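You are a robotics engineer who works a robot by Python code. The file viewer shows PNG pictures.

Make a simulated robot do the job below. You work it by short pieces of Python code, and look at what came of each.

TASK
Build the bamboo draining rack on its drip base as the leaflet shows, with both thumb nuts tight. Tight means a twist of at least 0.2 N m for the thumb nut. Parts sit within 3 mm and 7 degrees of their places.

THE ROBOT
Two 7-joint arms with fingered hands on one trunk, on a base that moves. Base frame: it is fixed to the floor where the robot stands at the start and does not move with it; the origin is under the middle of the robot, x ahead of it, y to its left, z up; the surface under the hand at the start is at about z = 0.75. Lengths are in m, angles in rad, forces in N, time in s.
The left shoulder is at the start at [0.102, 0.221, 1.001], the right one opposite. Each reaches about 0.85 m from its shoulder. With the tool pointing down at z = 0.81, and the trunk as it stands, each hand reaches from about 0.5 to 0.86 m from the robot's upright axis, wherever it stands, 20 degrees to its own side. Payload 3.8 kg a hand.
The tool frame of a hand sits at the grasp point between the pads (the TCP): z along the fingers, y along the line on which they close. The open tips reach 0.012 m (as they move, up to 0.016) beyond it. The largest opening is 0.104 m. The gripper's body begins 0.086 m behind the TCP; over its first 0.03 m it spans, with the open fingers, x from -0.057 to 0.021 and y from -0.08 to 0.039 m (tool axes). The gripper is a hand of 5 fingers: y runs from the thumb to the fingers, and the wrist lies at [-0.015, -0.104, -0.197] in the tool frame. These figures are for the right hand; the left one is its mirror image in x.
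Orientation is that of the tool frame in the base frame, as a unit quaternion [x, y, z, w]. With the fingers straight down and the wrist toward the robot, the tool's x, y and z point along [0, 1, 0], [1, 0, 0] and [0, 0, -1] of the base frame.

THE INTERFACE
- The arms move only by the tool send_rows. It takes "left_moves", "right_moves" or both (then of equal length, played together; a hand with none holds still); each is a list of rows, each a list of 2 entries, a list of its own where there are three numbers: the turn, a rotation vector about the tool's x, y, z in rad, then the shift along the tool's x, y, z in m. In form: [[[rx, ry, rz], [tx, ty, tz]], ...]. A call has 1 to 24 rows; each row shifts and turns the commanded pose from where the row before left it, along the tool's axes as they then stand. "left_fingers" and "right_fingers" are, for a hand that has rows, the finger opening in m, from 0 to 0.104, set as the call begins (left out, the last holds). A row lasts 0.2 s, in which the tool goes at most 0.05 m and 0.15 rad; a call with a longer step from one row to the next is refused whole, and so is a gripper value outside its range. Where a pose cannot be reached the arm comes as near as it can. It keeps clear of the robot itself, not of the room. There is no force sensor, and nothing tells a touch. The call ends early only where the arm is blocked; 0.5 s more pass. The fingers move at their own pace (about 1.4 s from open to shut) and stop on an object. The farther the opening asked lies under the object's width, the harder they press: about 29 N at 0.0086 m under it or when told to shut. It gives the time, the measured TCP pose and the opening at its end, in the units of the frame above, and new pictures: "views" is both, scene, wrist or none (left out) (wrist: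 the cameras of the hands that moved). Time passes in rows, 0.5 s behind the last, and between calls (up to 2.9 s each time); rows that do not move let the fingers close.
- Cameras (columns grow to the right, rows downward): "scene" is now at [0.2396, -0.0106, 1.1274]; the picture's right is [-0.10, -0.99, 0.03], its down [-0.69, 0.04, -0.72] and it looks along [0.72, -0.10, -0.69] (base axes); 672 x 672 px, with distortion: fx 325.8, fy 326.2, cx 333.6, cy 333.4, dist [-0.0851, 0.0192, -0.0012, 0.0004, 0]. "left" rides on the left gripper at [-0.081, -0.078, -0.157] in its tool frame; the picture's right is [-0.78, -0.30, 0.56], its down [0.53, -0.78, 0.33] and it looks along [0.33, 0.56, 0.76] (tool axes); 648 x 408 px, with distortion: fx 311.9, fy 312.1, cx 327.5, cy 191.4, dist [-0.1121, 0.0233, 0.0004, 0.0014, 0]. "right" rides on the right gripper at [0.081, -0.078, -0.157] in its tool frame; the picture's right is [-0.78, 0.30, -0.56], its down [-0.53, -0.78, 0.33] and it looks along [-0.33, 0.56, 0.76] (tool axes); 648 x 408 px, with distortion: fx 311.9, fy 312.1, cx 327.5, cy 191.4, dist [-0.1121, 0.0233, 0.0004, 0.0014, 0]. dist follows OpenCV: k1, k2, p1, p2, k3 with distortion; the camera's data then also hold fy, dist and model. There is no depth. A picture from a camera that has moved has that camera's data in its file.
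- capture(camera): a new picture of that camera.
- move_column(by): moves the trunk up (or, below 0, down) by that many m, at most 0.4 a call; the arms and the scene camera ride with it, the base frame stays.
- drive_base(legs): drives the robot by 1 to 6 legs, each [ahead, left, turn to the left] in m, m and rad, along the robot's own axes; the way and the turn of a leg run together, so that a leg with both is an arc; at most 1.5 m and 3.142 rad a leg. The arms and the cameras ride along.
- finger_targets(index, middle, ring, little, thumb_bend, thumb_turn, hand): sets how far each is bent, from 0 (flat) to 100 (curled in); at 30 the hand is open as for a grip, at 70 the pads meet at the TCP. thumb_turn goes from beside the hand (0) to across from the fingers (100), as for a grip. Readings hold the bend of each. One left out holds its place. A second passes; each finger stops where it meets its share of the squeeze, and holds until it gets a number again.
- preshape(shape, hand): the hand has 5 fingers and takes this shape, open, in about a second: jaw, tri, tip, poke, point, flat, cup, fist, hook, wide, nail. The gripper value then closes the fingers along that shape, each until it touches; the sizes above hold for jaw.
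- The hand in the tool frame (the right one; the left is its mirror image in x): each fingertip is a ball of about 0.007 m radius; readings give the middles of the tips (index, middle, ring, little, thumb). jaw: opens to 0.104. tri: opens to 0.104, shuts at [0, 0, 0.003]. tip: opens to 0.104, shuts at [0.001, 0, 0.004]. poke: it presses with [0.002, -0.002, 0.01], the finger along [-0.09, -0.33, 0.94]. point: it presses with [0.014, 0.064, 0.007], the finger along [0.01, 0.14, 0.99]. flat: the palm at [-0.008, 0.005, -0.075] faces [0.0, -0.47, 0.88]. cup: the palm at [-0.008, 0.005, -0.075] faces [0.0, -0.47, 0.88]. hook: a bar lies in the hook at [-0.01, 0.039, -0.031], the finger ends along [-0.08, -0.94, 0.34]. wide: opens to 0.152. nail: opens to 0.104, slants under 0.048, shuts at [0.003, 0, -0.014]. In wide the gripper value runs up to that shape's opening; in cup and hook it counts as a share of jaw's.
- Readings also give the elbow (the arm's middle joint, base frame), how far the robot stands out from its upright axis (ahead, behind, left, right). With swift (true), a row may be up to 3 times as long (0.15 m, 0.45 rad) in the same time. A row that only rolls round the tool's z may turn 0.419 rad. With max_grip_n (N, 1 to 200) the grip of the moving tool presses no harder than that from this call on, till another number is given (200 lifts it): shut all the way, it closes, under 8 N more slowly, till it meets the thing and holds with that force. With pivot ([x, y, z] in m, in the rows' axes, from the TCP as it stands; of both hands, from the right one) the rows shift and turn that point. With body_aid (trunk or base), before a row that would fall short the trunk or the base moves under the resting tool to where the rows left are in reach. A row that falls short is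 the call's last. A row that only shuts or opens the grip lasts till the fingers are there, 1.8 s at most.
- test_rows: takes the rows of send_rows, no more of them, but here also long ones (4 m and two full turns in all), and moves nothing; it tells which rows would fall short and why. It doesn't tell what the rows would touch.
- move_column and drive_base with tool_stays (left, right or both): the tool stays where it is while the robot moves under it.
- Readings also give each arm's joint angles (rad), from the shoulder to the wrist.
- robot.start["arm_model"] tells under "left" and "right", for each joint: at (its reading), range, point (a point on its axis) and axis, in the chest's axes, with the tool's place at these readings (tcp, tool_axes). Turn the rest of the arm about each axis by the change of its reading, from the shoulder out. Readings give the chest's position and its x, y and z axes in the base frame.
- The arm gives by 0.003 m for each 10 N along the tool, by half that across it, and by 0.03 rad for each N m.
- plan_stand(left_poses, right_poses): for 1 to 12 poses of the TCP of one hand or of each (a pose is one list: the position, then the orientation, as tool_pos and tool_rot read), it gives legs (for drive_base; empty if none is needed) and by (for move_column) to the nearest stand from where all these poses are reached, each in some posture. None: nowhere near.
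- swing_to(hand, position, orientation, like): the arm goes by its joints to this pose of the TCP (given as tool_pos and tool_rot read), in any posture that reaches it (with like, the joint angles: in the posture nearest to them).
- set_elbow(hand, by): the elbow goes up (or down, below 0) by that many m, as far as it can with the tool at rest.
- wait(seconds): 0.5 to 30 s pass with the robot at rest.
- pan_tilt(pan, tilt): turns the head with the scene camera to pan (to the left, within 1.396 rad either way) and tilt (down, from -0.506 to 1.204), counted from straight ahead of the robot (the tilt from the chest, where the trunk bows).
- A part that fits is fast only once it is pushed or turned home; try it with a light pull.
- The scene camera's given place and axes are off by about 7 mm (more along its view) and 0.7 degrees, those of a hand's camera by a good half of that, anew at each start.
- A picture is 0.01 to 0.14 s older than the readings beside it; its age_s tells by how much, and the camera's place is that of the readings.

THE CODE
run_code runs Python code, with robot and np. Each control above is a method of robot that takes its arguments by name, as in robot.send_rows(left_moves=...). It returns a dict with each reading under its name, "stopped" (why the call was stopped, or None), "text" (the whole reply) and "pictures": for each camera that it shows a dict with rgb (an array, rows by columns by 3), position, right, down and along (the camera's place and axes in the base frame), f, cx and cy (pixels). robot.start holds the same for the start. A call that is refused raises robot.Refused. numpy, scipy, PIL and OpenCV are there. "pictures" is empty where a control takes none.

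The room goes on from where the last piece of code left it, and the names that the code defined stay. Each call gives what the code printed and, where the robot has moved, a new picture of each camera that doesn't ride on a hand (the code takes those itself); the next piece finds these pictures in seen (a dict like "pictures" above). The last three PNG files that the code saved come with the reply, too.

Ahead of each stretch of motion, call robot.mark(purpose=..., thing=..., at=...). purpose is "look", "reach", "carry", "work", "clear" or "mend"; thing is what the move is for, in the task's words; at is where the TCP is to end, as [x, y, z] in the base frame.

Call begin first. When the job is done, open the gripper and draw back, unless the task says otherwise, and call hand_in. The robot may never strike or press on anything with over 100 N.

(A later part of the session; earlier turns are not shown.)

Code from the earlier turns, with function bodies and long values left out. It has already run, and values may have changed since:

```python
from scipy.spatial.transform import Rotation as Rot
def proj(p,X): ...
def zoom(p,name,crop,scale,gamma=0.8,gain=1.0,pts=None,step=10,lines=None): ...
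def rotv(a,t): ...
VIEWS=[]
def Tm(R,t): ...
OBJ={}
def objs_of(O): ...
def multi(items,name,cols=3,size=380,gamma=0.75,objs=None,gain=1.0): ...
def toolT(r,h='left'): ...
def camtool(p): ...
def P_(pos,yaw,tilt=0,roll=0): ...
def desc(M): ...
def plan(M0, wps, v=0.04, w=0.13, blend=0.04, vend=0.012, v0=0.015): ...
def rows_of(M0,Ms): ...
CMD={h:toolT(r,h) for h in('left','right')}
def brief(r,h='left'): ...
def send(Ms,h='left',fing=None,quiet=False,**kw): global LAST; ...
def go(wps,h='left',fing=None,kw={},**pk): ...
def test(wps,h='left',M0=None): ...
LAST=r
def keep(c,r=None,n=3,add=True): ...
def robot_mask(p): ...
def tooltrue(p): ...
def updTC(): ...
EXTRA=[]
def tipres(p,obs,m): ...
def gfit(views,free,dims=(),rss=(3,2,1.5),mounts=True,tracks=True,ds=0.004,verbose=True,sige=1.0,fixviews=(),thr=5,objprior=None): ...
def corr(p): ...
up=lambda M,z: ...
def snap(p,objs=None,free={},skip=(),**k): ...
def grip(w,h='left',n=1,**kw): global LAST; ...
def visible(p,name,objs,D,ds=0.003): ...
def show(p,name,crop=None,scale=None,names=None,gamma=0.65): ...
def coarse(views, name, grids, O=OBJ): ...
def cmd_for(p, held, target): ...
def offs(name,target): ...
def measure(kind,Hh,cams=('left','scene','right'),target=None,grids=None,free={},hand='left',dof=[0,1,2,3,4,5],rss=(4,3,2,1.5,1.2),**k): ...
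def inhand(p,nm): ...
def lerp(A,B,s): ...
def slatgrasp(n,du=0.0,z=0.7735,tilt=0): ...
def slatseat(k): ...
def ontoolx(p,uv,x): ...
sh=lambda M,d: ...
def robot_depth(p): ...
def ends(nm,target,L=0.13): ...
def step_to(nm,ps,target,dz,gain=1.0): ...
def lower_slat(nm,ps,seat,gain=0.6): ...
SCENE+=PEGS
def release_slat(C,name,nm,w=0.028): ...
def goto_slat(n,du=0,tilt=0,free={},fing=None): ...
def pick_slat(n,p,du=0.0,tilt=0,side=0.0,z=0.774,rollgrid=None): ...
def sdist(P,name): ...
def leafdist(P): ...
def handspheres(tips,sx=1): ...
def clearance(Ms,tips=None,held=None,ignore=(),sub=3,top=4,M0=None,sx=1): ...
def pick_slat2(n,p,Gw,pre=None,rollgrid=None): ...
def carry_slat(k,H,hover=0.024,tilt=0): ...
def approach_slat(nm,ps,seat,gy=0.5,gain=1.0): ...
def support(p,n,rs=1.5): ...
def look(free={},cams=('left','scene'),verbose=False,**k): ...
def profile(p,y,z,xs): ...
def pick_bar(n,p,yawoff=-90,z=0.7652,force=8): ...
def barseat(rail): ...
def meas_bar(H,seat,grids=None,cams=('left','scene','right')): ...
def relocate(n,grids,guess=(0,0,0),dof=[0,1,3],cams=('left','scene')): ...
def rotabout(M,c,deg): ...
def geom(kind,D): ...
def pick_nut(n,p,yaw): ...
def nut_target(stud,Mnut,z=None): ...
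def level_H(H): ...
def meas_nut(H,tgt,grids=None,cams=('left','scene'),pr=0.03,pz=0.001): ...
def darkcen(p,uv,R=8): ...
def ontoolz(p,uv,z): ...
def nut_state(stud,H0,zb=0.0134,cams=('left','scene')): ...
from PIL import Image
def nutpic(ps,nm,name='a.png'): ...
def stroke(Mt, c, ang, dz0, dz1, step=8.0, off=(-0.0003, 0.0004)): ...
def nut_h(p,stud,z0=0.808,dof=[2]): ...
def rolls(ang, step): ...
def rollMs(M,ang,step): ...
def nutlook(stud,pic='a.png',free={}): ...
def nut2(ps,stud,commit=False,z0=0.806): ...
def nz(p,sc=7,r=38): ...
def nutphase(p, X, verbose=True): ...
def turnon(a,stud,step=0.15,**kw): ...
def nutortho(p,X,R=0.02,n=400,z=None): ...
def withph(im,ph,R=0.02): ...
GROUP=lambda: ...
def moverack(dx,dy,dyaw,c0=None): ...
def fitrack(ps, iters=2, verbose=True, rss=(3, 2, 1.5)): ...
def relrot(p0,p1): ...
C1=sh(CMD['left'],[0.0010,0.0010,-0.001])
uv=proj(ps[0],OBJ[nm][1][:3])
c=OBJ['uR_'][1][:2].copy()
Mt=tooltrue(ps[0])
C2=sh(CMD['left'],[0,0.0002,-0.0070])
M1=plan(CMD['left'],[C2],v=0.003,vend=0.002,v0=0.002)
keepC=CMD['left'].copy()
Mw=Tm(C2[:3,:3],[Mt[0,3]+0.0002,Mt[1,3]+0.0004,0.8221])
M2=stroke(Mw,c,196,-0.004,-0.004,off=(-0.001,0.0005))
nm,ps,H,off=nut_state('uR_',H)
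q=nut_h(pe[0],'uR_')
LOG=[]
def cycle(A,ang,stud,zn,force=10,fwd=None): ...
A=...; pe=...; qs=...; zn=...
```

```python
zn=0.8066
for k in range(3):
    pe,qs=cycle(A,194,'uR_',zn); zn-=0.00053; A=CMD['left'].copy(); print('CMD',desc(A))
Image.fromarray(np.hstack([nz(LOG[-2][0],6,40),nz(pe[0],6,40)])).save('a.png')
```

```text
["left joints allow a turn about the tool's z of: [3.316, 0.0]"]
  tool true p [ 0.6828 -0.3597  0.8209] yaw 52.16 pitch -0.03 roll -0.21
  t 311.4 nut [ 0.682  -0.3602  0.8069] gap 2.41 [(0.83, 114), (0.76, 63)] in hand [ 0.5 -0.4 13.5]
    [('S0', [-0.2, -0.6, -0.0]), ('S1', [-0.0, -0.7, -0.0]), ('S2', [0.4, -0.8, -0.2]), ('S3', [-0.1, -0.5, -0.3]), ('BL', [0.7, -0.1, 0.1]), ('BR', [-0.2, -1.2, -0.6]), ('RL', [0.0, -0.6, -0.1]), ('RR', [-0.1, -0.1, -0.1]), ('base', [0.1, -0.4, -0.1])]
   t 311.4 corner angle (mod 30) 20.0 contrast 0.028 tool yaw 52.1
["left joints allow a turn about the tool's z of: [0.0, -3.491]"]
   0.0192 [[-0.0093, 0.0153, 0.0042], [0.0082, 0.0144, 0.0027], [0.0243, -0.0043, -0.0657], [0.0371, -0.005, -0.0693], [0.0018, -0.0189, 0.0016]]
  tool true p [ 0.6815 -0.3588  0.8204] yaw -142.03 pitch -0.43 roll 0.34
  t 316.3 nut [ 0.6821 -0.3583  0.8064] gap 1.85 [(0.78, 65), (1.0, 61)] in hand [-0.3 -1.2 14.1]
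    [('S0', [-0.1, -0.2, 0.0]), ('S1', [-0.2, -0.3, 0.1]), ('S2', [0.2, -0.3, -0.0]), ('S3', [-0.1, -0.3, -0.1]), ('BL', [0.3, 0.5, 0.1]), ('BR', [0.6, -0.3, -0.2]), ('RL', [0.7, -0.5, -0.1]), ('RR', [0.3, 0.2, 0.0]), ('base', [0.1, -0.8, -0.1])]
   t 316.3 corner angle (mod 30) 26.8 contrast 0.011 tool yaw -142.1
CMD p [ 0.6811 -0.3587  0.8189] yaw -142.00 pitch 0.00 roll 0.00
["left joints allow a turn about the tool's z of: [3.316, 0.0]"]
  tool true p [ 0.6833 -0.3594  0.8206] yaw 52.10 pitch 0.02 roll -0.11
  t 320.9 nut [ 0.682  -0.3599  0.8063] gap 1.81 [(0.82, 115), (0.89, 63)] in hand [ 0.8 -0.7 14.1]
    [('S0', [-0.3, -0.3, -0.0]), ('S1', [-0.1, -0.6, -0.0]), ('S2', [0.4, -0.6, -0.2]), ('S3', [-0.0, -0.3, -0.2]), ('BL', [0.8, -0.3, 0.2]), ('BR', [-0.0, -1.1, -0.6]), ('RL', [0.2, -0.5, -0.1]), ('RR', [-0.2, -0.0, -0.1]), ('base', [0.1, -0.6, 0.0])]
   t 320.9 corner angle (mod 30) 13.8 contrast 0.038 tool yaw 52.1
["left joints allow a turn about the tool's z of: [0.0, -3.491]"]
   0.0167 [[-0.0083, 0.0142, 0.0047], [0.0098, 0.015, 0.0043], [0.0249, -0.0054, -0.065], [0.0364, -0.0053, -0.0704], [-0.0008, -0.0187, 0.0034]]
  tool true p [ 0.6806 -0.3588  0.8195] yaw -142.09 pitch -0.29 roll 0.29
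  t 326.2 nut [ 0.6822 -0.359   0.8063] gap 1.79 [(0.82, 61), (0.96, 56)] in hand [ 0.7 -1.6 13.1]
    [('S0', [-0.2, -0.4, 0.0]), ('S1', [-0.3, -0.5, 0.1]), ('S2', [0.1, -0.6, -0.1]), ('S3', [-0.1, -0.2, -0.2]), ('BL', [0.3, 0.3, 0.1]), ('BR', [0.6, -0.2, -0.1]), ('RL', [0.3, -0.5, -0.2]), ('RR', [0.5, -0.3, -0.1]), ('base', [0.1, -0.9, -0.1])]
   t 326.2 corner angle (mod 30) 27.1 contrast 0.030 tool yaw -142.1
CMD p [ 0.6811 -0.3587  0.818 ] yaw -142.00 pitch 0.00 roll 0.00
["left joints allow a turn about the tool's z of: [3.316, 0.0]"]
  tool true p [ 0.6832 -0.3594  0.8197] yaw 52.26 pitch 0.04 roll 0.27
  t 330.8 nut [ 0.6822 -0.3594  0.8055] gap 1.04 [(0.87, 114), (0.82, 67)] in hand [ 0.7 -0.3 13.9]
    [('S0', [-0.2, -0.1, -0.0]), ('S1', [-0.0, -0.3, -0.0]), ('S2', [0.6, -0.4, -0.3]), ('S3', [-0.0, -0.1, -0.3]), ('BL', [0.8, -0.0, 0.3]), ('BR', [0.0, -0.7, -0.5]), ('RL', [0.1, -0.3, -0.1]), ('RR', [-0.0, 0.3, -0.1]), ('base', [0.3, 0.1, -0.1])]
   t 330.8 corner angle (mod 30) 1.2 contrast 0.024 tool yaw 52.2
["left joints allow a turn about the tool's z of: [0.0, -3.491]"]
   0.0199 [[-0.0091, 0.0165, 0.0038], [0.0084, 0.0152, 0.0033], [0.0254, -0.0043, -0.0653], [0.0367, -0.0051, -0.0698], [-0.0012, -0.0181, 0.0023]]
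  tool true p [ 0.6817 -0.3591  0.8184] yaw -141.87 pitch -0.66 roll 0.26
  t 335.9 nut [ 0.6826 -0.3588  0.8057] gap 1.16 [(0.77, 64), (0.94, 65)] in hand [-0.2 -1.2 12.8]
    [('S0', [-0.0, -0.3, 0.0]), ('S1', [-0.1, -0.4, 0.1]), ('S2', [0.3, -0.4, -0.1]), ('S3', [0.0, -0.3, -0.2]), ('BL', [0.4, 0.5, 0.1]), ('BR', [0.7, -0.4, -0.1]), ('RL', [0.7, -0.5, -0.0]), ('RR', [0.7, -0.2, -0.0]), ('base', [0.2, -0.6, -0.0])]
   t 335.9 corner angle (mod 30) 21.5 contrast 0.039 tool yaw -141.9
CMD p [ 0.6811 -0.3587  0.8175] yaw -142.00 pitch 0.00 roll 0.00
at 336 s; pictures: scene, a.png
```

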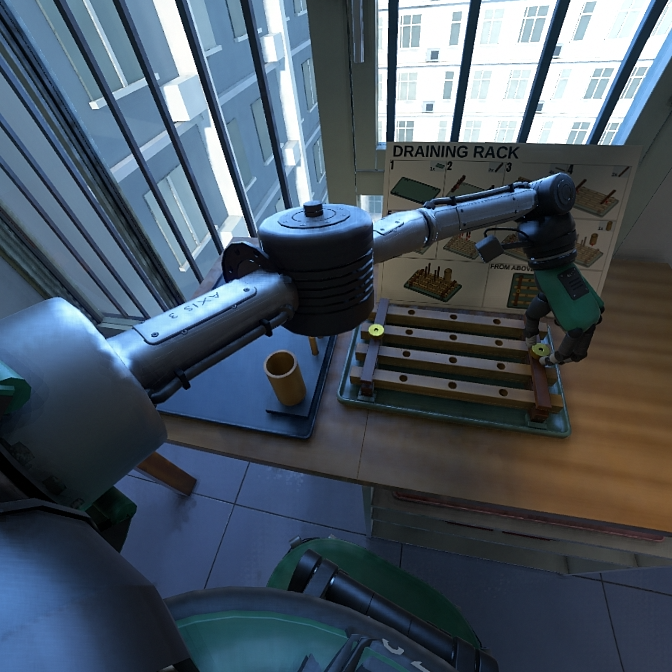

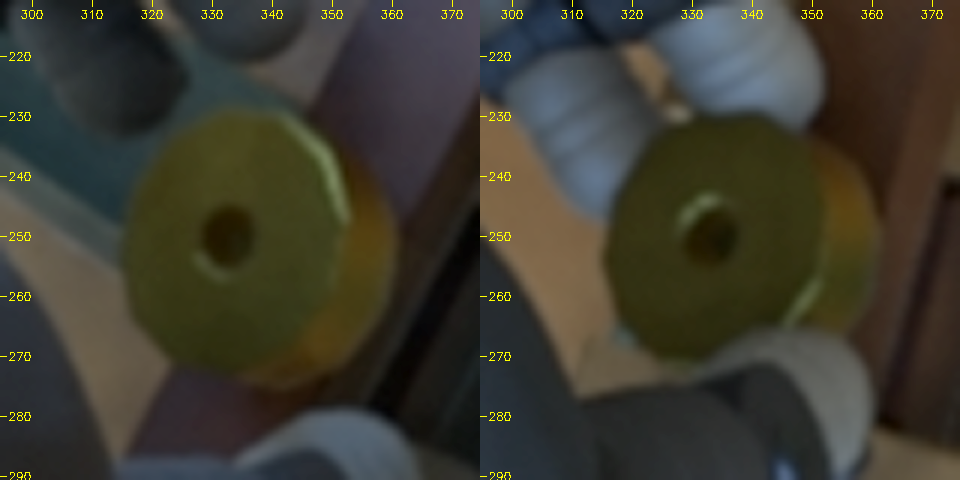

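```python
pe,qs=cycle(A,194,'uR_',0.8050,force=14,fwd=105)
print(LAST['left_tool_pos'],desc(CMD['left']))
Image.fromarray(np.hstack([nz(LOG[-2][0],6,40),nz(pe[0],6,40)])).save('a.png')
```

```text
["left joints allow a turn about the tool's z of: [3.316, 0.0]"]
  tool true p [ 0.6827 -0.3586  0.8183] yaw 52.27 pitch 0.04 roll 0.04
  t 340.6 nut [ 0.682  -0.3596  0.8054] gap 0.90 [(0.84, 115), (0.88, 64)] in hand [-0.3 -0.8 12.9]
    [('S0', [-0.4, -0.1, -0.1]), ('S1', [-0.2, -0.4, -0.1]), ('S2', [0.3, -0.4, -0.2]), ('S3', [-0.1, -0.1, -0.3]), ('BL', [0.7, 0.0, 0.2]), ('BR', [-0.3, -1.0, -0.5]), ('RL', [0.0, -0.6, -0.1]), ('RR', [-0.1, 0.2, -0.1]), ('base', [0.1, -0.1, -0.1])]
   t 340.6 corner angle (mod 30) 19.1 contrast 0.022 tool yaw 52.2
["left joints allow a turn about the tool's z of: [1.571, -1.92]"]
   0.0177 [[-0.0087, 0.0157, 0.0036], [0.0089, 0.0136, 0.003], [0.0246, -0.0048, -0.0651], [0.0373, -0.0065, -0.0701], [-0.001, -0.0179, 0.0029]]
  tool true p [ 0.6829 -0.3592  0.8193] yaw -52.53 pitch -0.18 roll -0.11
  t 344.8 nut [ 0.6824 -0.3597  0.8047] gap 0.16 [(0.68, 56), (0.89, 28)] in hand [ 0.3  0.  15. ]
    [('S0', [-0.5, -0.3, -0.1]), ('S1', [-0.4, -0.4, -0.0]), ('S2', [0.0, -0.8, -0.1]), ('S3', [-0.2, -0.6, -0.1]), ('BL', [0.4, 0.2, -0.4]), ('BR', [-1.0, -1.1, -0.5]), ('RL', [0.8, -0.6, -0.2]), ('RR', [-0.3, -0.3, -0.3]), ('base', [-0.0, -0.7, -0.1])]
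   t 344.8 corner angle (mod 30) 17.2 contrast 0.014 tool yaw -52.6
[0.682, -0.3601, 0.8193] p [ 0.6811 -0.3587  0.8176] yaw -53.00 pitch 0.00 roll 0.00
at 345 s; pictures: scene, a.png
```

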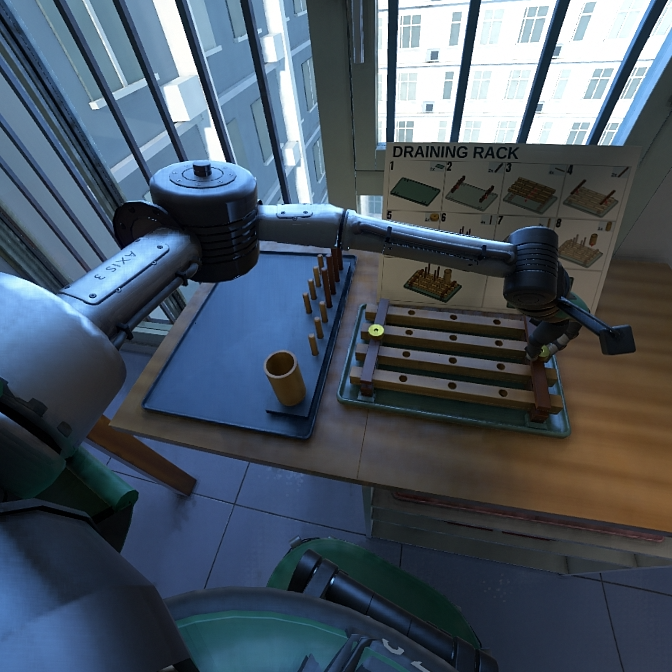

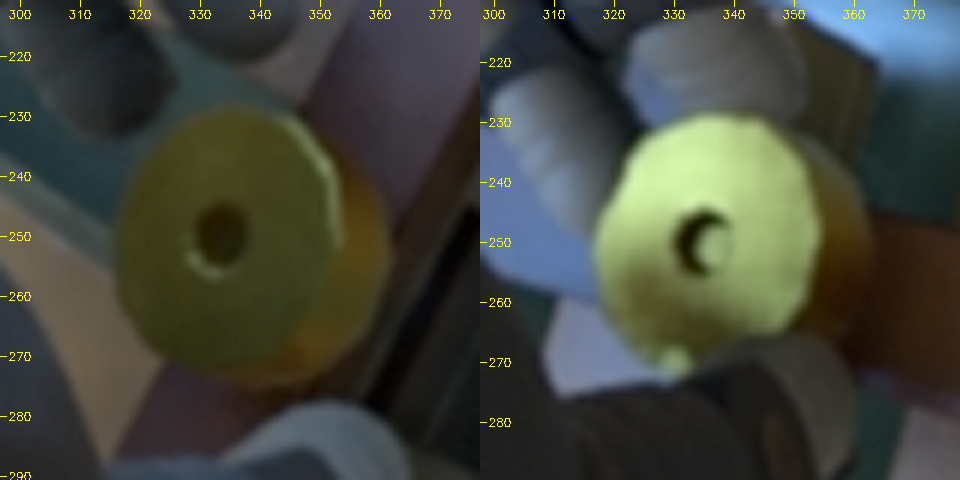

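```python
HIST=[pe[0]]
def tstep(a,stud,dz=0,force=None,dxy=(0,0)):
    M=CMD['left'].copy(); n=max(2,int(np.ceil(np.radians(a)/0.1)))
    Ms=[sh(M@Tm(rotv([0,0,1],np.radians(a)*(i+1)/n),[0,0,0]),np.r_[dxy,dz]*(i+1)/n) for i in range(n)]
    if force: send([M]+Ms,fing=0.0,max_grip_n=force,quiet=True)
    else: send(Ms,quiet=True)
    pe=look(); qs=nut2(pe,stud,z0=0.8047); nutphase(qs[0],OBJ['nt'][1][:3]); HIST.append(pe[0])
    Mt=tooltrue(pe[0]); d=np.linalg.inv(CMD['left'])@Mt
    print('  tips',[np.round(np.array(LAST['left_fingertips'][i])*1000,1).tolist() for i in (0,1,4)],'| true-cmd in tool axes: mm',np.round(d[:3,3]*1000,1),'mrad',np.round(Rot.from_matrix(d[:3,:3]).as_rotvec()*1000,1))
    return pe
def histpic(stud,n=3):
    X=np.r_[OBJ['nt'][1][:2],0.8046]
    Image.fromarray(np.vstack([np.hstack([nz(p,5,40) for p in HIST[-n:]]),np.hstack([withph(nutortho(p,X),15) for p in HIST[-n:]])])).save('a.png')
d=np.linalg.inv(CMD['left'])@tooltrue(pe[0]); print(np.round(d[:3,3]*1000,1),np.round(Rot.from_matrix(d[:3,:3]).as_rotvec()*1000,1))
pe=tstep(15,'uR_',dz=-0.002)
pe=tstep(15,'uR_')
histpic('uR_')
```

```text
[ 1.1  1.5 -1.7] [-3.2 -1.9 -8.1]
["left joints allow a turn about the tool's z of: [1.222, -2.094]"]
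  tool true p [ 0.6828 -0.3596  0.8185] yaw -67.52 pitch -0.23 roll 0.08
  t 345.9 nut [ 0.6825 -0.3602  0.8038] gap -0.65 [(0.69, 54), (0.9, 40)] in hand [ 0.5  0.4 15.1]
    [('S0', [-0.6, -0.0, -0.2]), ('S1', [-0.5, -0.4, -0.1]), ('S2', [-0.1, -0.6, -0.2]), ('S3', [-0.3, -0.5, -0.1]), ('BL', [0.4, 0.1, -0.4]), ('BR', [-1.2, -0.6, -0.5]), ('RL', [1.0, -0.5, -0.2]), ('RR', [-0.8, -0.3, -0.2]), ('base', [-0.7, -1.0, -0.4])]
   t 345.9 corner angle (mod 30) 4.3 contrast 0.027 tool yaw -67.6
  tips [[-8.7, 15.7, 3.6], [8.9, 13.6, 3.0], [-1.4, -16.6, 3.0]] | true-cmd in tool axes: mm [ 1.2  1.5 -2.9] mrad [-4.   1.3 -8.4]
["left joints allow a turn about the tool's z of: [1.047, -2.443]"]
  tool true p [ 0.6826 -0.3592  0.8184] yaw -82.74 pitch -0.39 roll 0.25
  t 347.0 nut [ 0.6822 -0.3598  0.8037] gap -0.83 [(0.72, 54), (0.74, 39)] in hand [ 0.3  0.7 15.3]
    [('S0', [-0.7, -0.2, -0.1]), ('S1', [-0.5, -0.5, -0.1]), ('S2', [-0.2, -0.9, -0.2]), ('S3', [-0.3, -0.6, -0.2]), ('BL', [0.4, 0.1, -0.3]), ('BR', [-0.8, -0.4, -0.4]), ('RL', [0.8, -0.5, -0.2]), ('RR', [-0.4, 0.3, -0.0]), ('base', [0.1, -0.3, -0.1])]
   t 347.0 corner angle (mod 30) 28.6 contrast 0.042 tool yaw -82.8
  tips [[-8.7, 15.7, 3.6], [9.1, 14.6, 4.0], [0.2, -16.1, 3.5]] | true-cmd in tool axes: mm [ 1.4  0.7 -2.8] mrad [-6.8  4.4 -4.6]
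at 347 s; pictures: scene, a.png
```

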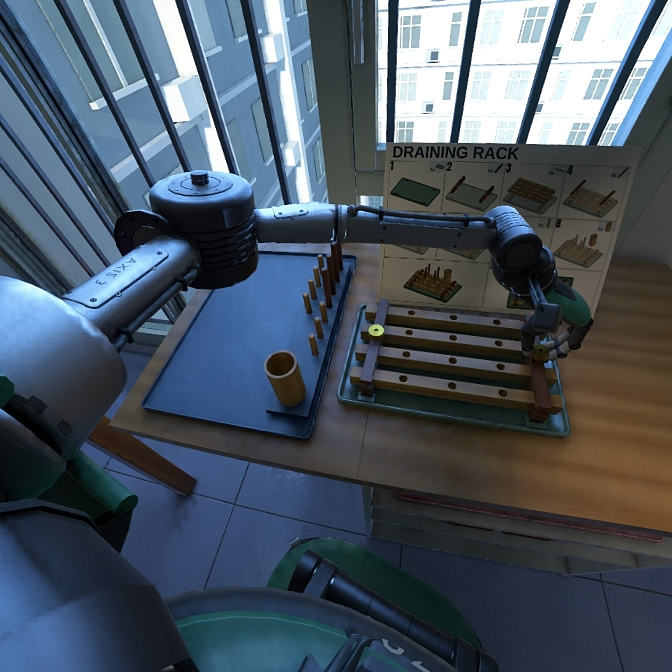

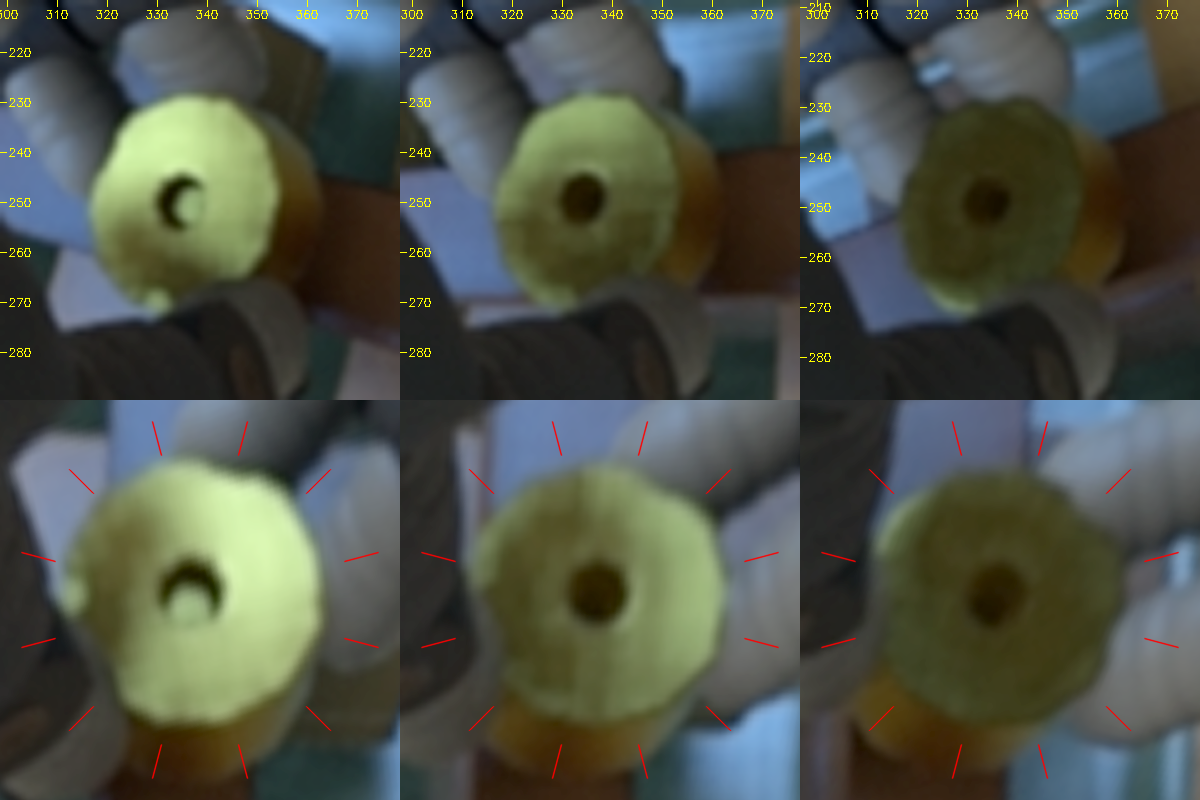

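```python
pe=tstep(15,'uR_')
pe=tstep(15,'uR_')
histpic('uR_')
```

```text
["left joints allow a turn about the tool's z of: [0.698, -2.618]"]
  tool true p [ 0.6828 -0.3596  0.8179] yaw -97.61 pitch -0.39 roll 0.41
  t 348.5 nut [ 0.6814 -0.3588  0.8054] gap 0.90 [(0.78, 59), (0.9, 59)] in hand [-0.6 -0.6 13. ]
    [('S0', [-0.7, -0.3, -0.1]), ('S1', [-0.6, -0.7, -0.1]), ('S2', [-0.3, -0.8, -0.2]), ('S3', [-0.5, -0.7, -0.2]), ('BL', [0.3, 0.0, -0.4]), ('BR', [-0.7, -0.3, -0.4]), ('RL', [0.7, -0.7, -0.3]), ('RR', [-0.4, 0.3, -0.0]), ('base', [0.1, -0.4, -0.1])]
   t 348.5 corner angle (mod 30) 9.0 contrast 0.077 tool yaw -97.7
  tips [[-8.7, 15.7, 3.6], [9.7, 14.2, 3.9], [0.2, -16.1, 3.5]] | true-cmd in tool axes: mm [ 1.8  0.7 -2.3] mrad [-6.7  7.1 -6.8]
["left joints allow a turn about the tool's z of: [0.524, -2.967]"]
  tool true p [ 0.6828 -0.3601  0.8175] yaw -112.26 pitch -0.15 roll 0.15
  t 349.7 nut [ 0.6814 -0.3589  0.8056] gap 1.06 [(0.78, 65), (0.92, 59)] in hand [-1.2 -1.  12.1]
    [('S0', [-0.5, -0.1, -0.1]), ('S1', [-0.4, -0.4, -0.1]), ('S2', [-0.1, -0.6, -0.2]), ('S3', [-0.3, -0.7, -0.3]), ('BL', [0.5, 0.1, -0.4]), ('BR', [-1.2, -0.4, -0.4]), ('RL', [1.0, -0.5, -0.3]), ('RR', [0.0, -0.2, -0.2]), ('base', [0.4, -0.6, -0.0])]
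   t 349.7 corner angle (mod 30) 27.4 contrast 0.058 tool yaw -112.4
  tips [[-10.2, 15.1, 4.3], [10.0, 14.6, 3.1], [0.1, -17.7, 3.1]] | true-cmd in tool axes: mm [ 2.1  0.6 -2. ] mrad [ -2.5   2.6 -12.9]
at 350 s; pictures: scene, a.png
```

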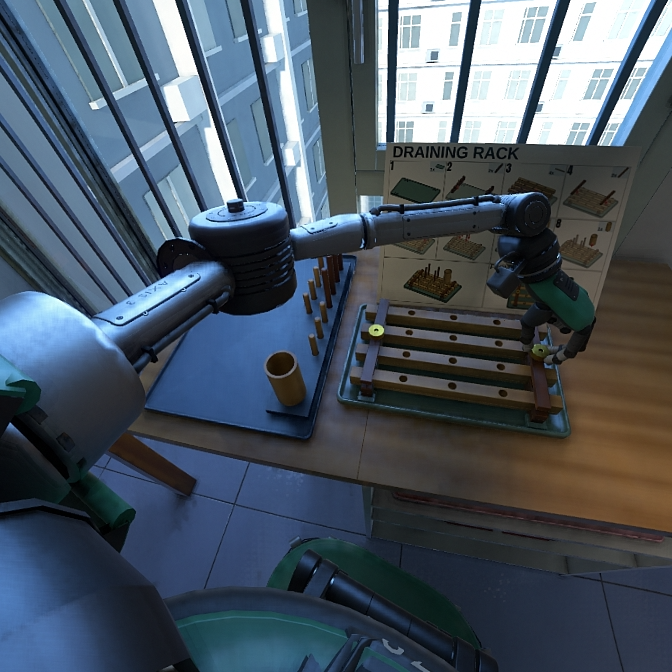

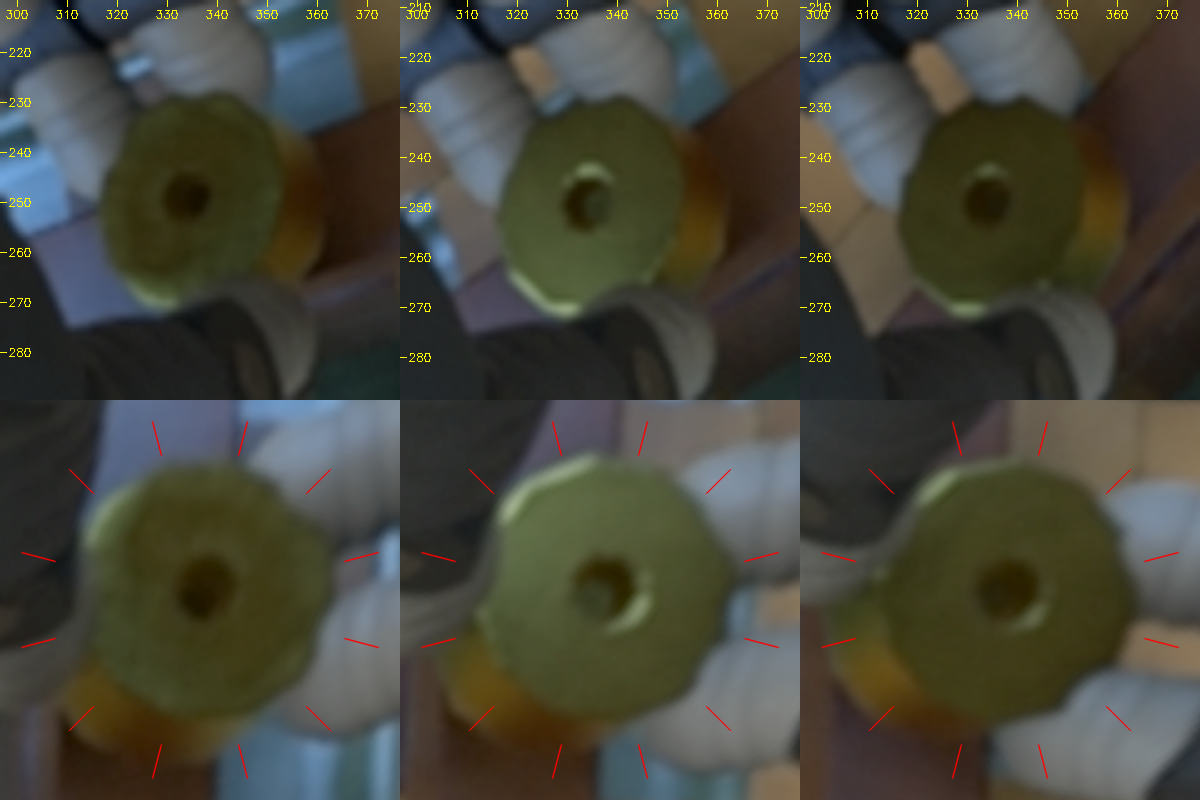

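```python
pe=tstep(15,'uR_')
if abs(LAST['left_fingertips'][4][0])<0.004: pe=tstep(14,'uR_')
histpic('uR_')
```

```text
["left joints allow a turn about the tool's z of: [0.175, -3.142]"]
  tool true p [ 0.6849 -0.3625  0.8178] yaw -127.57 pitch -0.32 roll 0.12
  t 350.7 nut [ 0.6814 -0.3588  0.8053] gap 0.79 [(0.82, 73), (0.92, 71)] in hand [-4.5 -1.5 12.5]
    [('S0', [-0.6, -0.0, -0.1]), ('S1', [-0.7, -0.2, -0.1]), ('S2', [-0.3, -0.3, -0.2]), ('S3', [-0.5, -0.3, -0.3]), ('BL', [0.3, 0.5, -0.2]), ('BR', [-0.2, -0.3, -0.3]), ('RL', [0.7, -0.2, -0.0]), ('RR', [-0.4, -0.3, -0.2]), ('base', [0.4, -0.8, -0.1])]
   t 350.7 corner angle (mod 30) 20.8 contrast 0.055 tool yaw -127.7
  tips [[-10.2, 15.1, 4.3], [9.1, 10.4, 3.1], [5.9, -16.3, 2.3]] | true-cmd in tool axes: mm [ 5.3  0.6 -2.2] mrad [-5.6  2.1 -7.6]
at 351 s; pictures: scene, a.png
```

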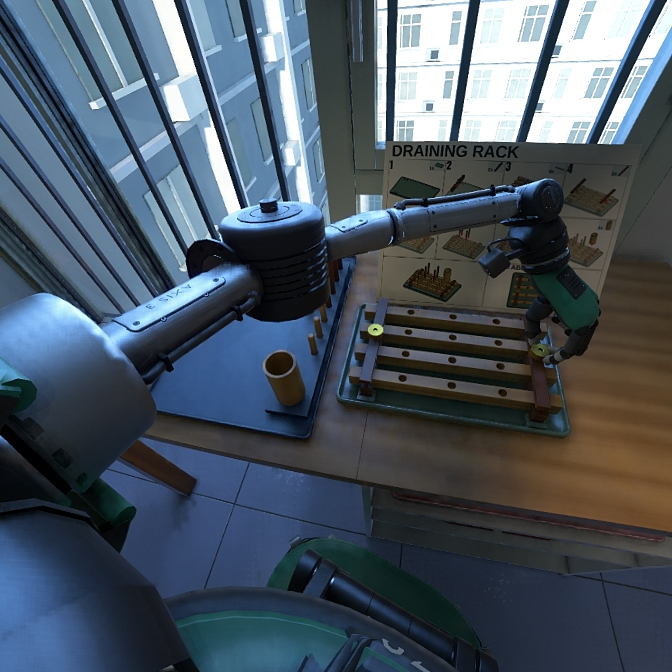

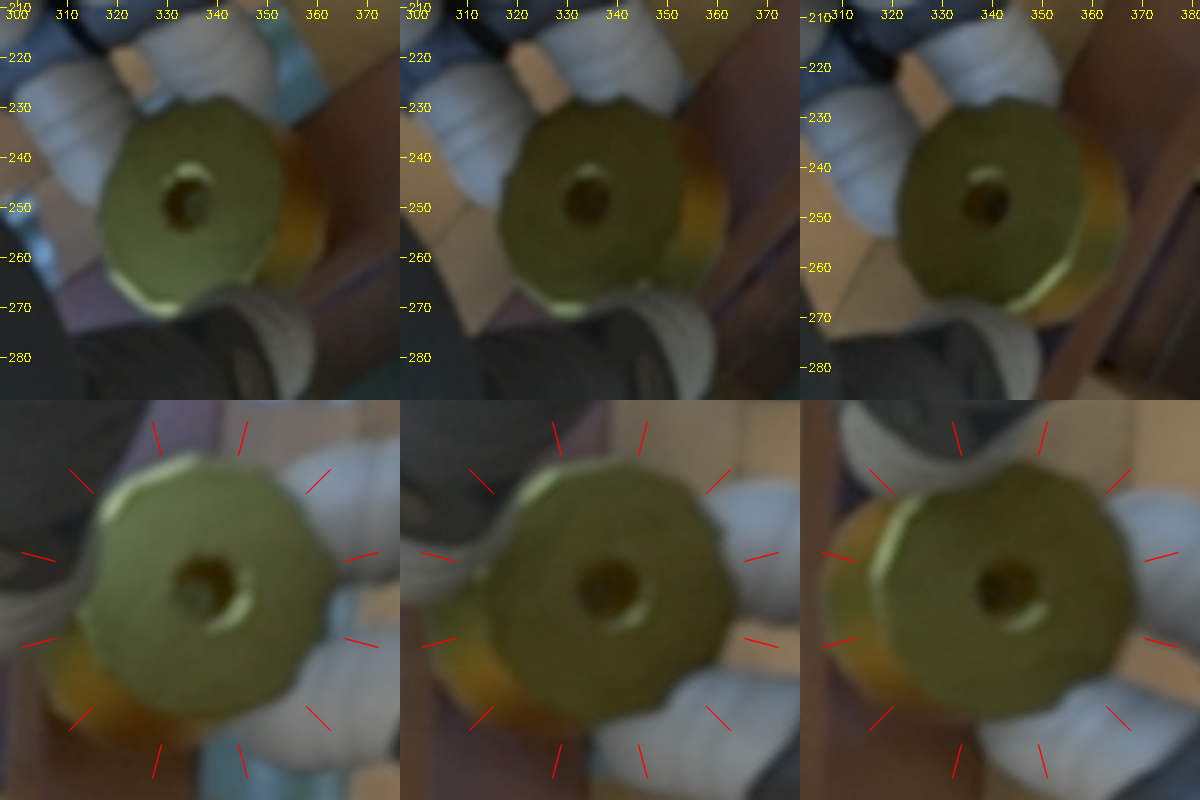

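```python
seenT=set()
for p in VIEWS+EXTRA:
    r=p['r']
    if 'left_fingertips' not in r or r['time'] in seenT: continue
    seenT.add(r['time']); f=np.array(r['left_fingertips'])*1000
    if r['left_grip_width']<0.025 and (r['time']<66 or abs(f[4,0])>1.4): print(r['time'],r.get('left_shape'),r['left_grip_width'],'idx',f[0],'mid',f[1],'th',f[4],r['left_bend'])
print(robot.start.keys())
p=HIST[-1]; zoom(p,'a.png',(170,110,400,350),4,gamma=0.6)
ps_=keep('right',add=False); uv=proj(ps_,OBJ['uR_'][1][:3]); zoom(ps_,'b.png',(uv[0]-90,uv[1]-110,uv[0]+90,uv[1]+50),6,gamma=0.6)
ps_=keep('scene',add=False); uv=proj(ps_,OBJ['uR_'][1][:3]); zoom(ps_,'c.png',(uv[0]-50,uv[1]-80,uv[0]+70,uv[1]+30),9,gamma=0.55)
```

```text
11.2 tri 0.0242 idx [-7.2 17.8  4.1] mid [ 8.8 17.4  4.1] th [  0.5 -19.5   3.4] [61.0, 62.0, 95.0, 96.0, 61.0, 100.0]
12.5 tri 0.0127 idx [-8.7 13.1  2.8] mid [ 3.4 14.3  2.8] th [ -1.1 -12.8   2.1] [66.0, 65.0, 98.0, 99.0, 65.0, 100.0]
17.6 tri 0.0108 idx [-8.6 10.8  3. ] mid [ 3.1 15.4  4.4] th [  7.8 -12.3   1. ] [69.0, 63.0, 100.0, 100.0, 65.0, 100.0]
19.1 tri 0.0108 idx [-9.5 13.   3. ] mid [ 6.1 12.5  4.2] th [ -0.6 -13.2   2.4] [66.0, 65.0, 100.0, 100.0, 65.0, 100.0]
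20.7 tri 0.0136 idx [-9.5 13.9  3.6] mid [ 9.1 12.8  2.8] th [ -1.6 -13.8   2.1] [64.0, 66.0, 100.0, 100.0, 65.0, 100.0]
21.7 tri 0.0138 idx [-9.2 14.5  3.7] mid [ 9.1 12.8  2.8] th [ -1.6 -13.8   2.1] [64.0, 66.0, 100.0, 100.0, 65.0, 100.0]
22.9 tri 0.0149 idx [-9.  14.2  2.9] mid [ 9.9 13.1  2.7] th [ -0.8 -13.5   3. ] [65.0, 66.0, 100.0, 100.0, 65.0, 100.0]
24.3 tri 0.0149 idx [-9.  14.2  2.9] mid [ 9.9 13.1  2.7] th [ -0.8 -13.5   3. ] [65.0, 66.0, 100.0, 100.0, 65.0, 100.0]
34.3 tri 0.0112 idx [-9.  11.3  5.3] mid [ 8.3 12.7  3.8] th [  0.  -18.1   3.2] [66.0, 66.0, 96.0, 97.0, 64.0, 100.0]
39.0 tri 0.0112 idx [-8.8 11.   4.2] mid [ 8.8 11.6  4.4] th [ -0.5 -17.2   3.1] [67.0, 67.0, 100.0, 100.0, 64.0, 100.0]
39.8 tri 0.0106 idx [-9.2  9.5  4.4] mid [ 9.7 11.9  3.6] th [ -0.7 -17.1   2.6] [67.0, 67.0, 100.0, 100.0, 64.0, 100.0]
41.1 tri 0.0105 idx [-9.2  9.5  4.4] mid [ 8.4 12.4  3.8] th [ -0.7 -17.1   2.6] [67.0, 67.0, 100.0, 100.0, 64.0, 100.0]
49.3 tri 0.0174 idx [-9.1 14.3  3.9] mid [ 9.  14.   2.3] th [  0.  -14.6   3.5] [65.0, 66.0, 98.0, 99.0, 63.0, 100.0]
54.5 tri 0.0152 idx [-8.9 14.3  3.9] mid [ 8.8 15.8  3.6] th [ -0.2 -15.1   2.8] [64.0, 64.0, 98.0, 99.0, 64.0, 100.0]
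59.4 tri 0.015 idx [-8.9 14.3  3.9] mid [ 8.8 15.8  3.6] th [ -1.  -15.1   2.6] [64.0, 64.0, 100.0, 100.0, 64.0, 100.0]
60.3 tri 0.015 idx [-8.9 14.3  3.9] mid [ 8.8 15.8  3.6] th [ -1.  -15.1   2.6] [64.0, 64.0, 100.0, 100.0, 64.0, 100.0]
61.8 tri 0.0151 idx [-8.9 14.3  3.9] mid [ 8.8 15.8  3.6] th [ -1.1 -16.    3. ] [64.0, 64.0, 100.0, 100.0, 64.0, 100.0]
157.9 tri 0.0099 idx [-6.6  4.8  2. ] mid [8.8 6.2 1. ] th [-1.5 -6.5  0.8] [71.0, 71.0, 100.0, 100.0, 65.0, 100.0]
239.3 tri 0.0198 idx [-8.6 16.6  3.8] mid [ 9.4 13.6  2.3] th [ -1.6 -17.6   2.5] [62.0, 66.0, 100.0, 100.0, 62.0, 100.0]
245.5 tri 0.0007 idx [-8.2  6.5  3.1] mid [5.2 8.6 4.2] th [ 6.9  5.3 -3.1] [70.0, 69.0, 100.0, 100.0, 74.0, 100.0]
255.8 tri 0.0165 idx [-9.7 13.2  3.6] mid [ 9.  15.3  3.3] th [ -6.5 -16.8   1.8] [65.0, 64.0, 100.0, 100.0, 62.0, 99.0]
316.3 tri 0.0192 idx [-9.3 15.3  4.2] mid [ 8.2 14.4  2.7] th [  1.8 -18.9   1.6] [63.0, 65.0, 100.0, 100.0, 62.0, 100.0]
350.7 tri 0.0139 idx [-10.2  15.1   4.3] mid [ 9.1 10.4  3.1] th [  5.9 -16.3   2.3] [63.0, 67.0, 100.0, 100.0, 63.0, 100.0]
dict_keys(['stopped', 'text', 'time', 'left_tool_pos', 'left_tool_rot', 'left_grip_width', 'left_shape', 'left_bend', 'left_fingertips', 'left_joint angles', 'left_elbow', 'right_tool_pos', 'right_tool_rot', 'right_grip_width', 'right_shape', 'right_bend', 'right_fingertips', 'right_joint angles', 'right_elbow', 'trunk travel left (down, up)', 'robot x, y, heading', 'stands out', 'chest position', 'chest axes', 'head pan, tilt', 'pictures', 'arm_model'])
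at 351 s; pictures: a.png, b.png, c.png
```

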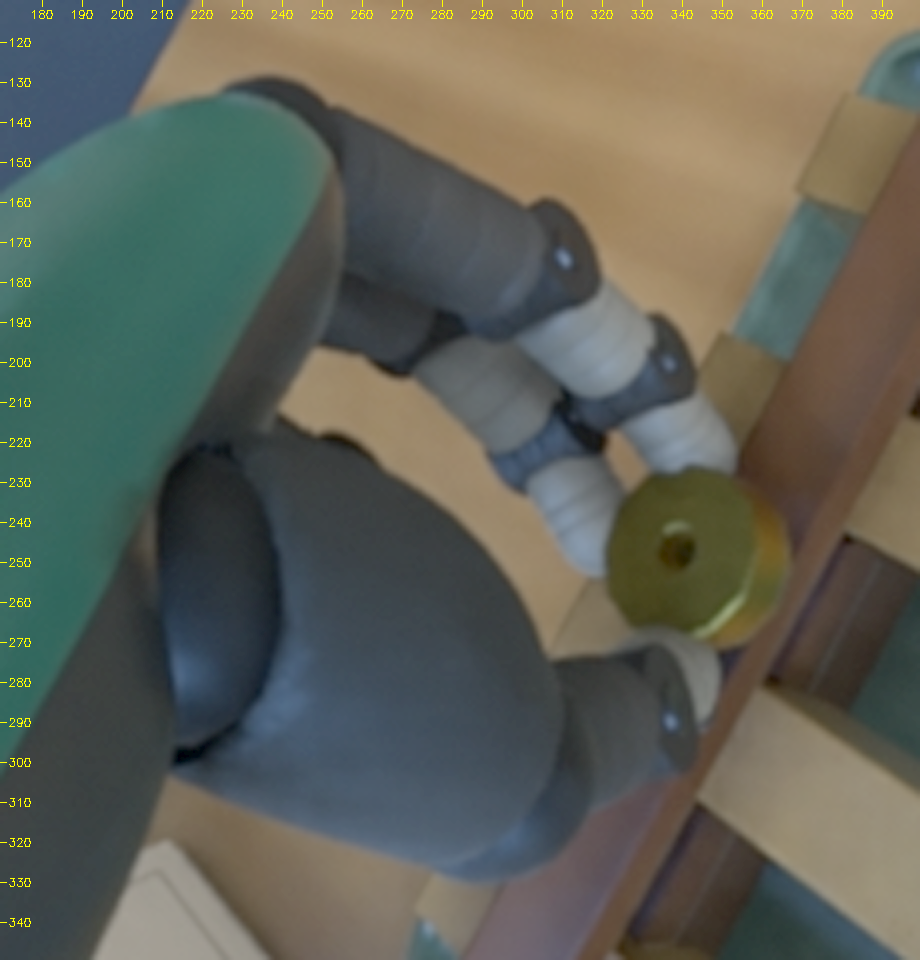

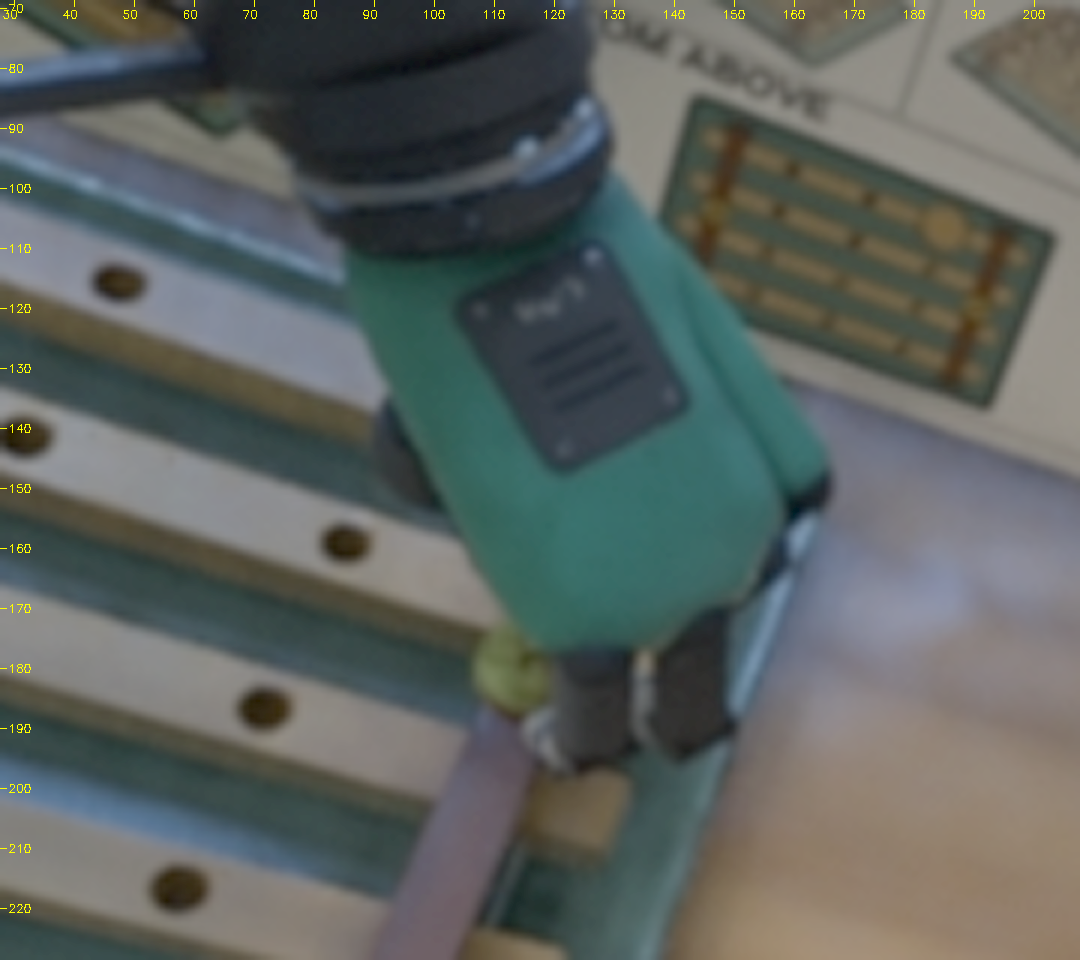

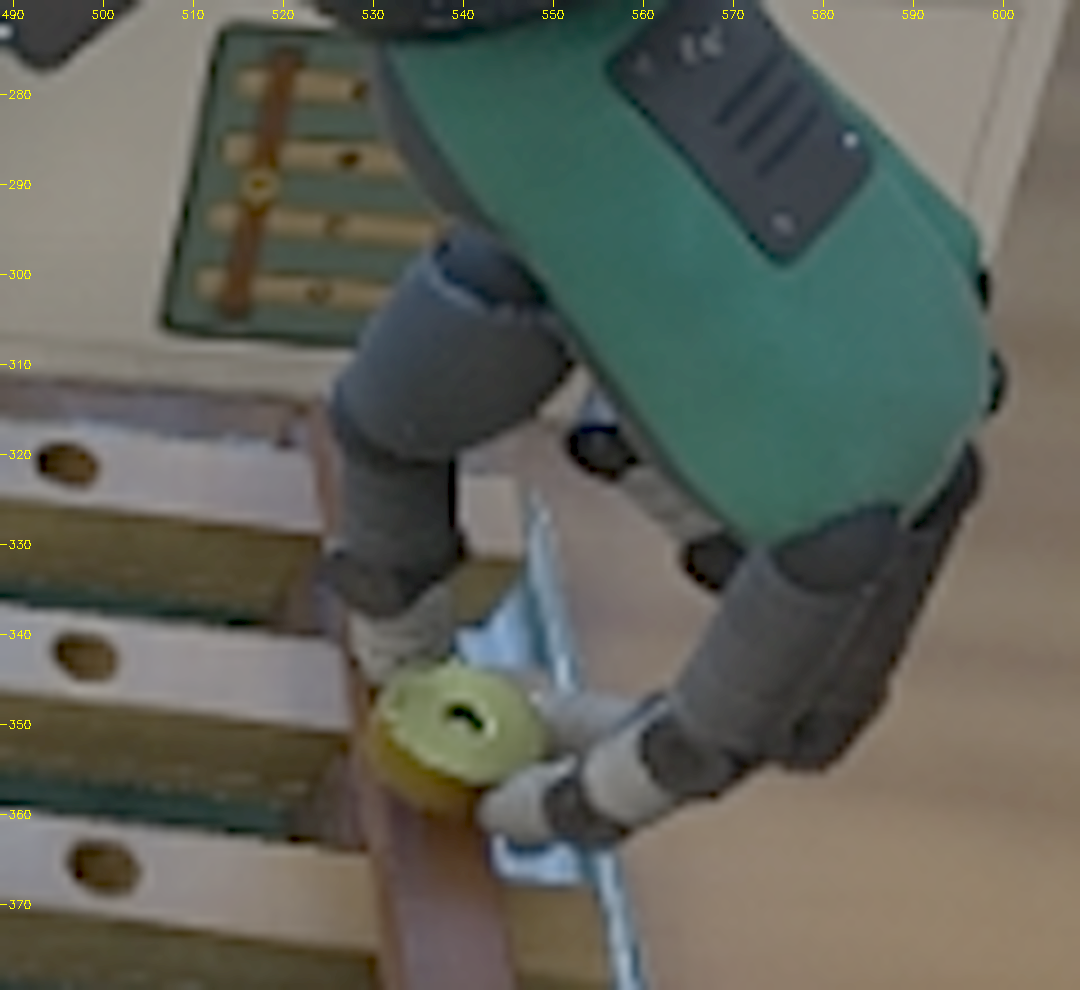

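```python
def lean(c,yaw,al,z=0.8146,pt=(-0.0005,0,0.0035)):
    R=P_((0,0,0),yaw)[:3,:3]@rotv([0,1,0],np.radians(al)); return Tm(R,np.array([c[0],c[1],z])-R@np.array(pt))
cR=np.array([0.6816,-0.3590]); cL=OBJ['nL'][1][:2]
for c_ in (cR,cL):
  for al in (45,):
    ys=np.arange(30,-136,-15)
    w=[up(CMD['left'],0.05),up(lean(c_,ys[0],al),0.05)]+[lean(c_,y,al) for y in ys]
    t=robot.test_rows(left_moves=rows_of(CMD['left'],w)); print(c_,al,dict(zip(range(3,30),ys.tolist()))); print(t['text'].split('\n')[0])
    for y in ys[::2]:
        print(y,end=''); _=clearance([lean(c_,y,al)]*2,ignore=('nL','uL_','uR_'),top=3)
```

```text
[ 0.6816 -0.359 ] 45 {3: 30, 4: 15, 5: 0, 6: -15, 7: -30, 8: -45, 9: -60, 10: -75, 11: -90, 12: -105, 13: -120, 14: -135}
left hand would fall short: row 2, 3, 4, 5, 6 (row 2: joint 2 at its end (1 is at the shoulder); short by 0.002 m and 0.768 rad; another posture of the arm reaches the last pose; with body_aid the robot looks for a place from which the rows are in reach)
30  clearance mm [(-5.9, 'BR', 'f0', 0.67), (4.0, 'S2', 'f0', 0.67), (10.2, 'RR', 'f0', 0.67)]
0  clearance mm [(-5.9, 'BR', 'f0', 0.67), (4.0, 'S2', 'f0', 0.67), (10.0, 'RR', 'f0', 0.67)]
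-30  clearance mm [(-2.5, 'BR', 'f0', 0.67), (4.7, 'S2', 'f0', 0.67), (10.1, 'RR', 'f0', 0.67)]
-60  clearance mm [(1.0, 'BR', 'f0', 0.67), (9.0, 'S2', 'f0', 0.67), (11.1, 'RR', 'f0', 0.67)]
-90  clearance mm [(0.4, 'BR', 'f0', 0.67), (6.3, 'S1', 'f0', 0.67), (10.8, 'RR', 'f0', 0.67)]
-120  clearance mm [(-4.3, 'BR', 'f0', 0.67), (3.9, 'S1', 'f0', 0.67), (9.9, 'RR', 'f0', 0.67)]
[ 0.6938 -0.0994] 45 {3: 30, 4: 15, 5: 0, 6: -15, 7: -30, 8: -45, 9: -60, 10: -75, 11: -90, 12: -105, 13: -120, 14: -135}
every row is in reach
30  clearance mm [(-4.5, 'BL', 'f0', 0.67), (4.1, 'S2', 'f0', 0.67), (10.6, 'RL', 'f0', 0.67)]
0  clearance mm [(-4.5, 'BL', 'f0', 0.67), (4.1, 'S2', 'f0', 0.67), (10.3, 'RL', 'f0', 0.67)]
-30  clearance mm [(-3.0, 'BL', 'f0', 0.67), (4.4, 'S2', 'f0', 0.67), (10.2, 'RL', 'f0', 0.67)]
-60  clearance mm [(0.3, 'BL', 'f0', 0.67), (8.1, 'S2', 'f0', 0.67), (11.3, 'RL', 'f0', 0.67)]
-90  clearance mm [(-0.3, 'BL', 'f0', 0.67), (7.1, 'S1', 'f0', 0.67), (11.0, 'RL', 'f0', 0.67)]
-120  clearance mm [(-5.1, 'cup', 'cam', 0.67), (-4.1, 'BL', 'f0', 0.67), (4.6, 'S1', 'f0', 0.67)]
at 351 s; pictures: scene
```

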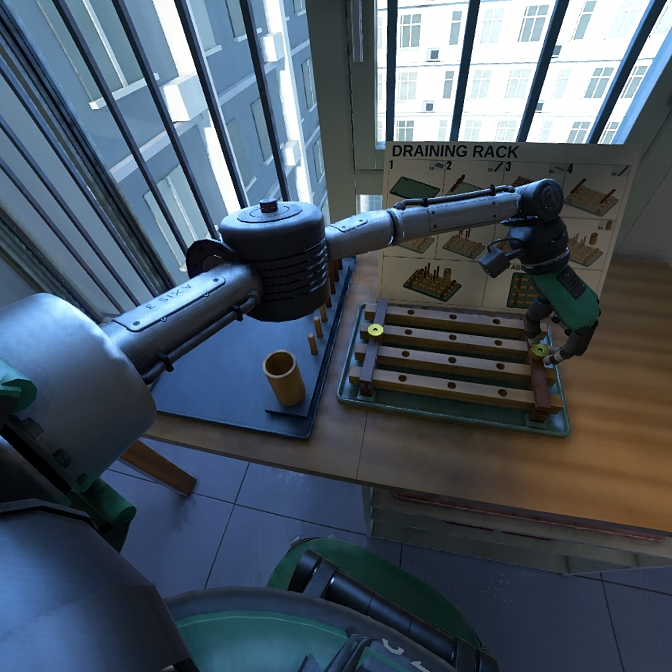

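```python
robot.mark(purpose='reach',thing='thumb nut',at=[float(cR[0]),float(cR[1]),0.817])
grip(0.04,n=1)
pr=look(); relrot(HIST[-1],pr[0]); fitrack(pr,1); qs=nut2(pr,'uR_',z0=0.8046); X=OBJ['nt'][1][:3].copy(); phR0=nutphase(qs[0],X); PR0=qs[0]
cR=X[:2].copy(); print(cR,OBJ['uR_'][1])
M=CMD['left'].copy()
Hov=up(lean(cR,-55,45),0.028)
Ms=plan(M,[up(M,0.022),Hov],v=0.02,w=0.14,blend=0.015,vend=0.008,v0=0.006); print(len(Ms))
OBJ['nR']=['nut',np.array([cR[0],cR[1],0.8045,0,0,0.])]; SCENE.append('nR')
o=clearance(Ms,M0=M)
t=robot.test_rows(left_moves=rows_of(M,Ms)); print(t['text'].split('\n')[0])
Image.fromarray(withph(nutortho(PR0,X),phR0)).save('a.png')
```

```text
t 352.4 stopped None | p [ 0.6818 -0.3595  0.8159] yaw -127.92 pitch -0.22 roll 0.07 | dev mm [ 0.7 -0.8  0.3] rot mrad [-3.8  1.3  1.4] | w 0.0414 elbow [0.5726, -0.016, 1.052] q [1.499, 0.08, -1.463, 0.843, 1.955, -1.255, -1.306]
[[-0.0087, 0.0279, 0.0034], [0.0081, 0.0264, 0.0041], [0.0256, -0.0077, -0.057], [0.0357, -0.0085, -0.0618], [0.0015, -0.0293, 0.0019]]
  tool true p [ 0.683  -0.3591  0.8164] yaw -127.71 pitch -0.20 roll 0.15
  spring-back mrad [ 1.3 -1.7 -2.6] shift mm [-1.93  3.41 -1.35]
  rack moved [-0.44 -0.29 -0.14] rest [('S0', [-0.6, -0.4, -0.1]), ('S1', [-0.6, -0.1, -0.0]), ('S2', [-0.2, -0.4, -0.2]), ('S3', [-0.4, -0.3, -0.2]), ('BL', [0.3, 0.3, -0.3]), ('BR', [-0.1, -0.3, -0.3]), ('RL', [1.1, -0.3, -0.2]), ('RR', [-0.1, -0.3, -0.3]), ('base', [0.5, -0.7, -0.0])]
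  t 352.4 nut [ 0.6814 -0.3589  0.8055] gap 1.01 [(0.82, 114), (0.86, 116)] in hand [-0.9  0.1 11.1]
    [('S0', [-0.3, -0.3, 0.0]), ('S1', [-0.3, 0.0, 0.1]), ('S2', [0.2, -0.0, -0.1]), ('S3', [-0.0, 0.1, -0.1]), ('BL', [0.3, 0.6, -0.1]), ('BR', [0.4, -0.1, -0.2]), ('RL', [0.7, -0.1, -0.0]), ('RR', [0.5, -0.1, -0.2]), ('base', [0.8, -0.5, 0.1])]
   t 352.4 corner angle (mod 30) 23.2 contrast 0.046 tool yaw -127.8
[ 0.6814 -0.3589] [ 0.6816 -0.3594  0.8164 -0.0219  0.      0.    ]
13
  clearance mm [(4.1, 'BR', 'f0', 0.0), (7.1, 'nR', 'f1', 0.0), (8.9, 'S1', 'f0', 0.0), (10.2, 'S2', 'th', 0.0)]
every row is in reach
at 352 s; pictures: scene, a.png
```

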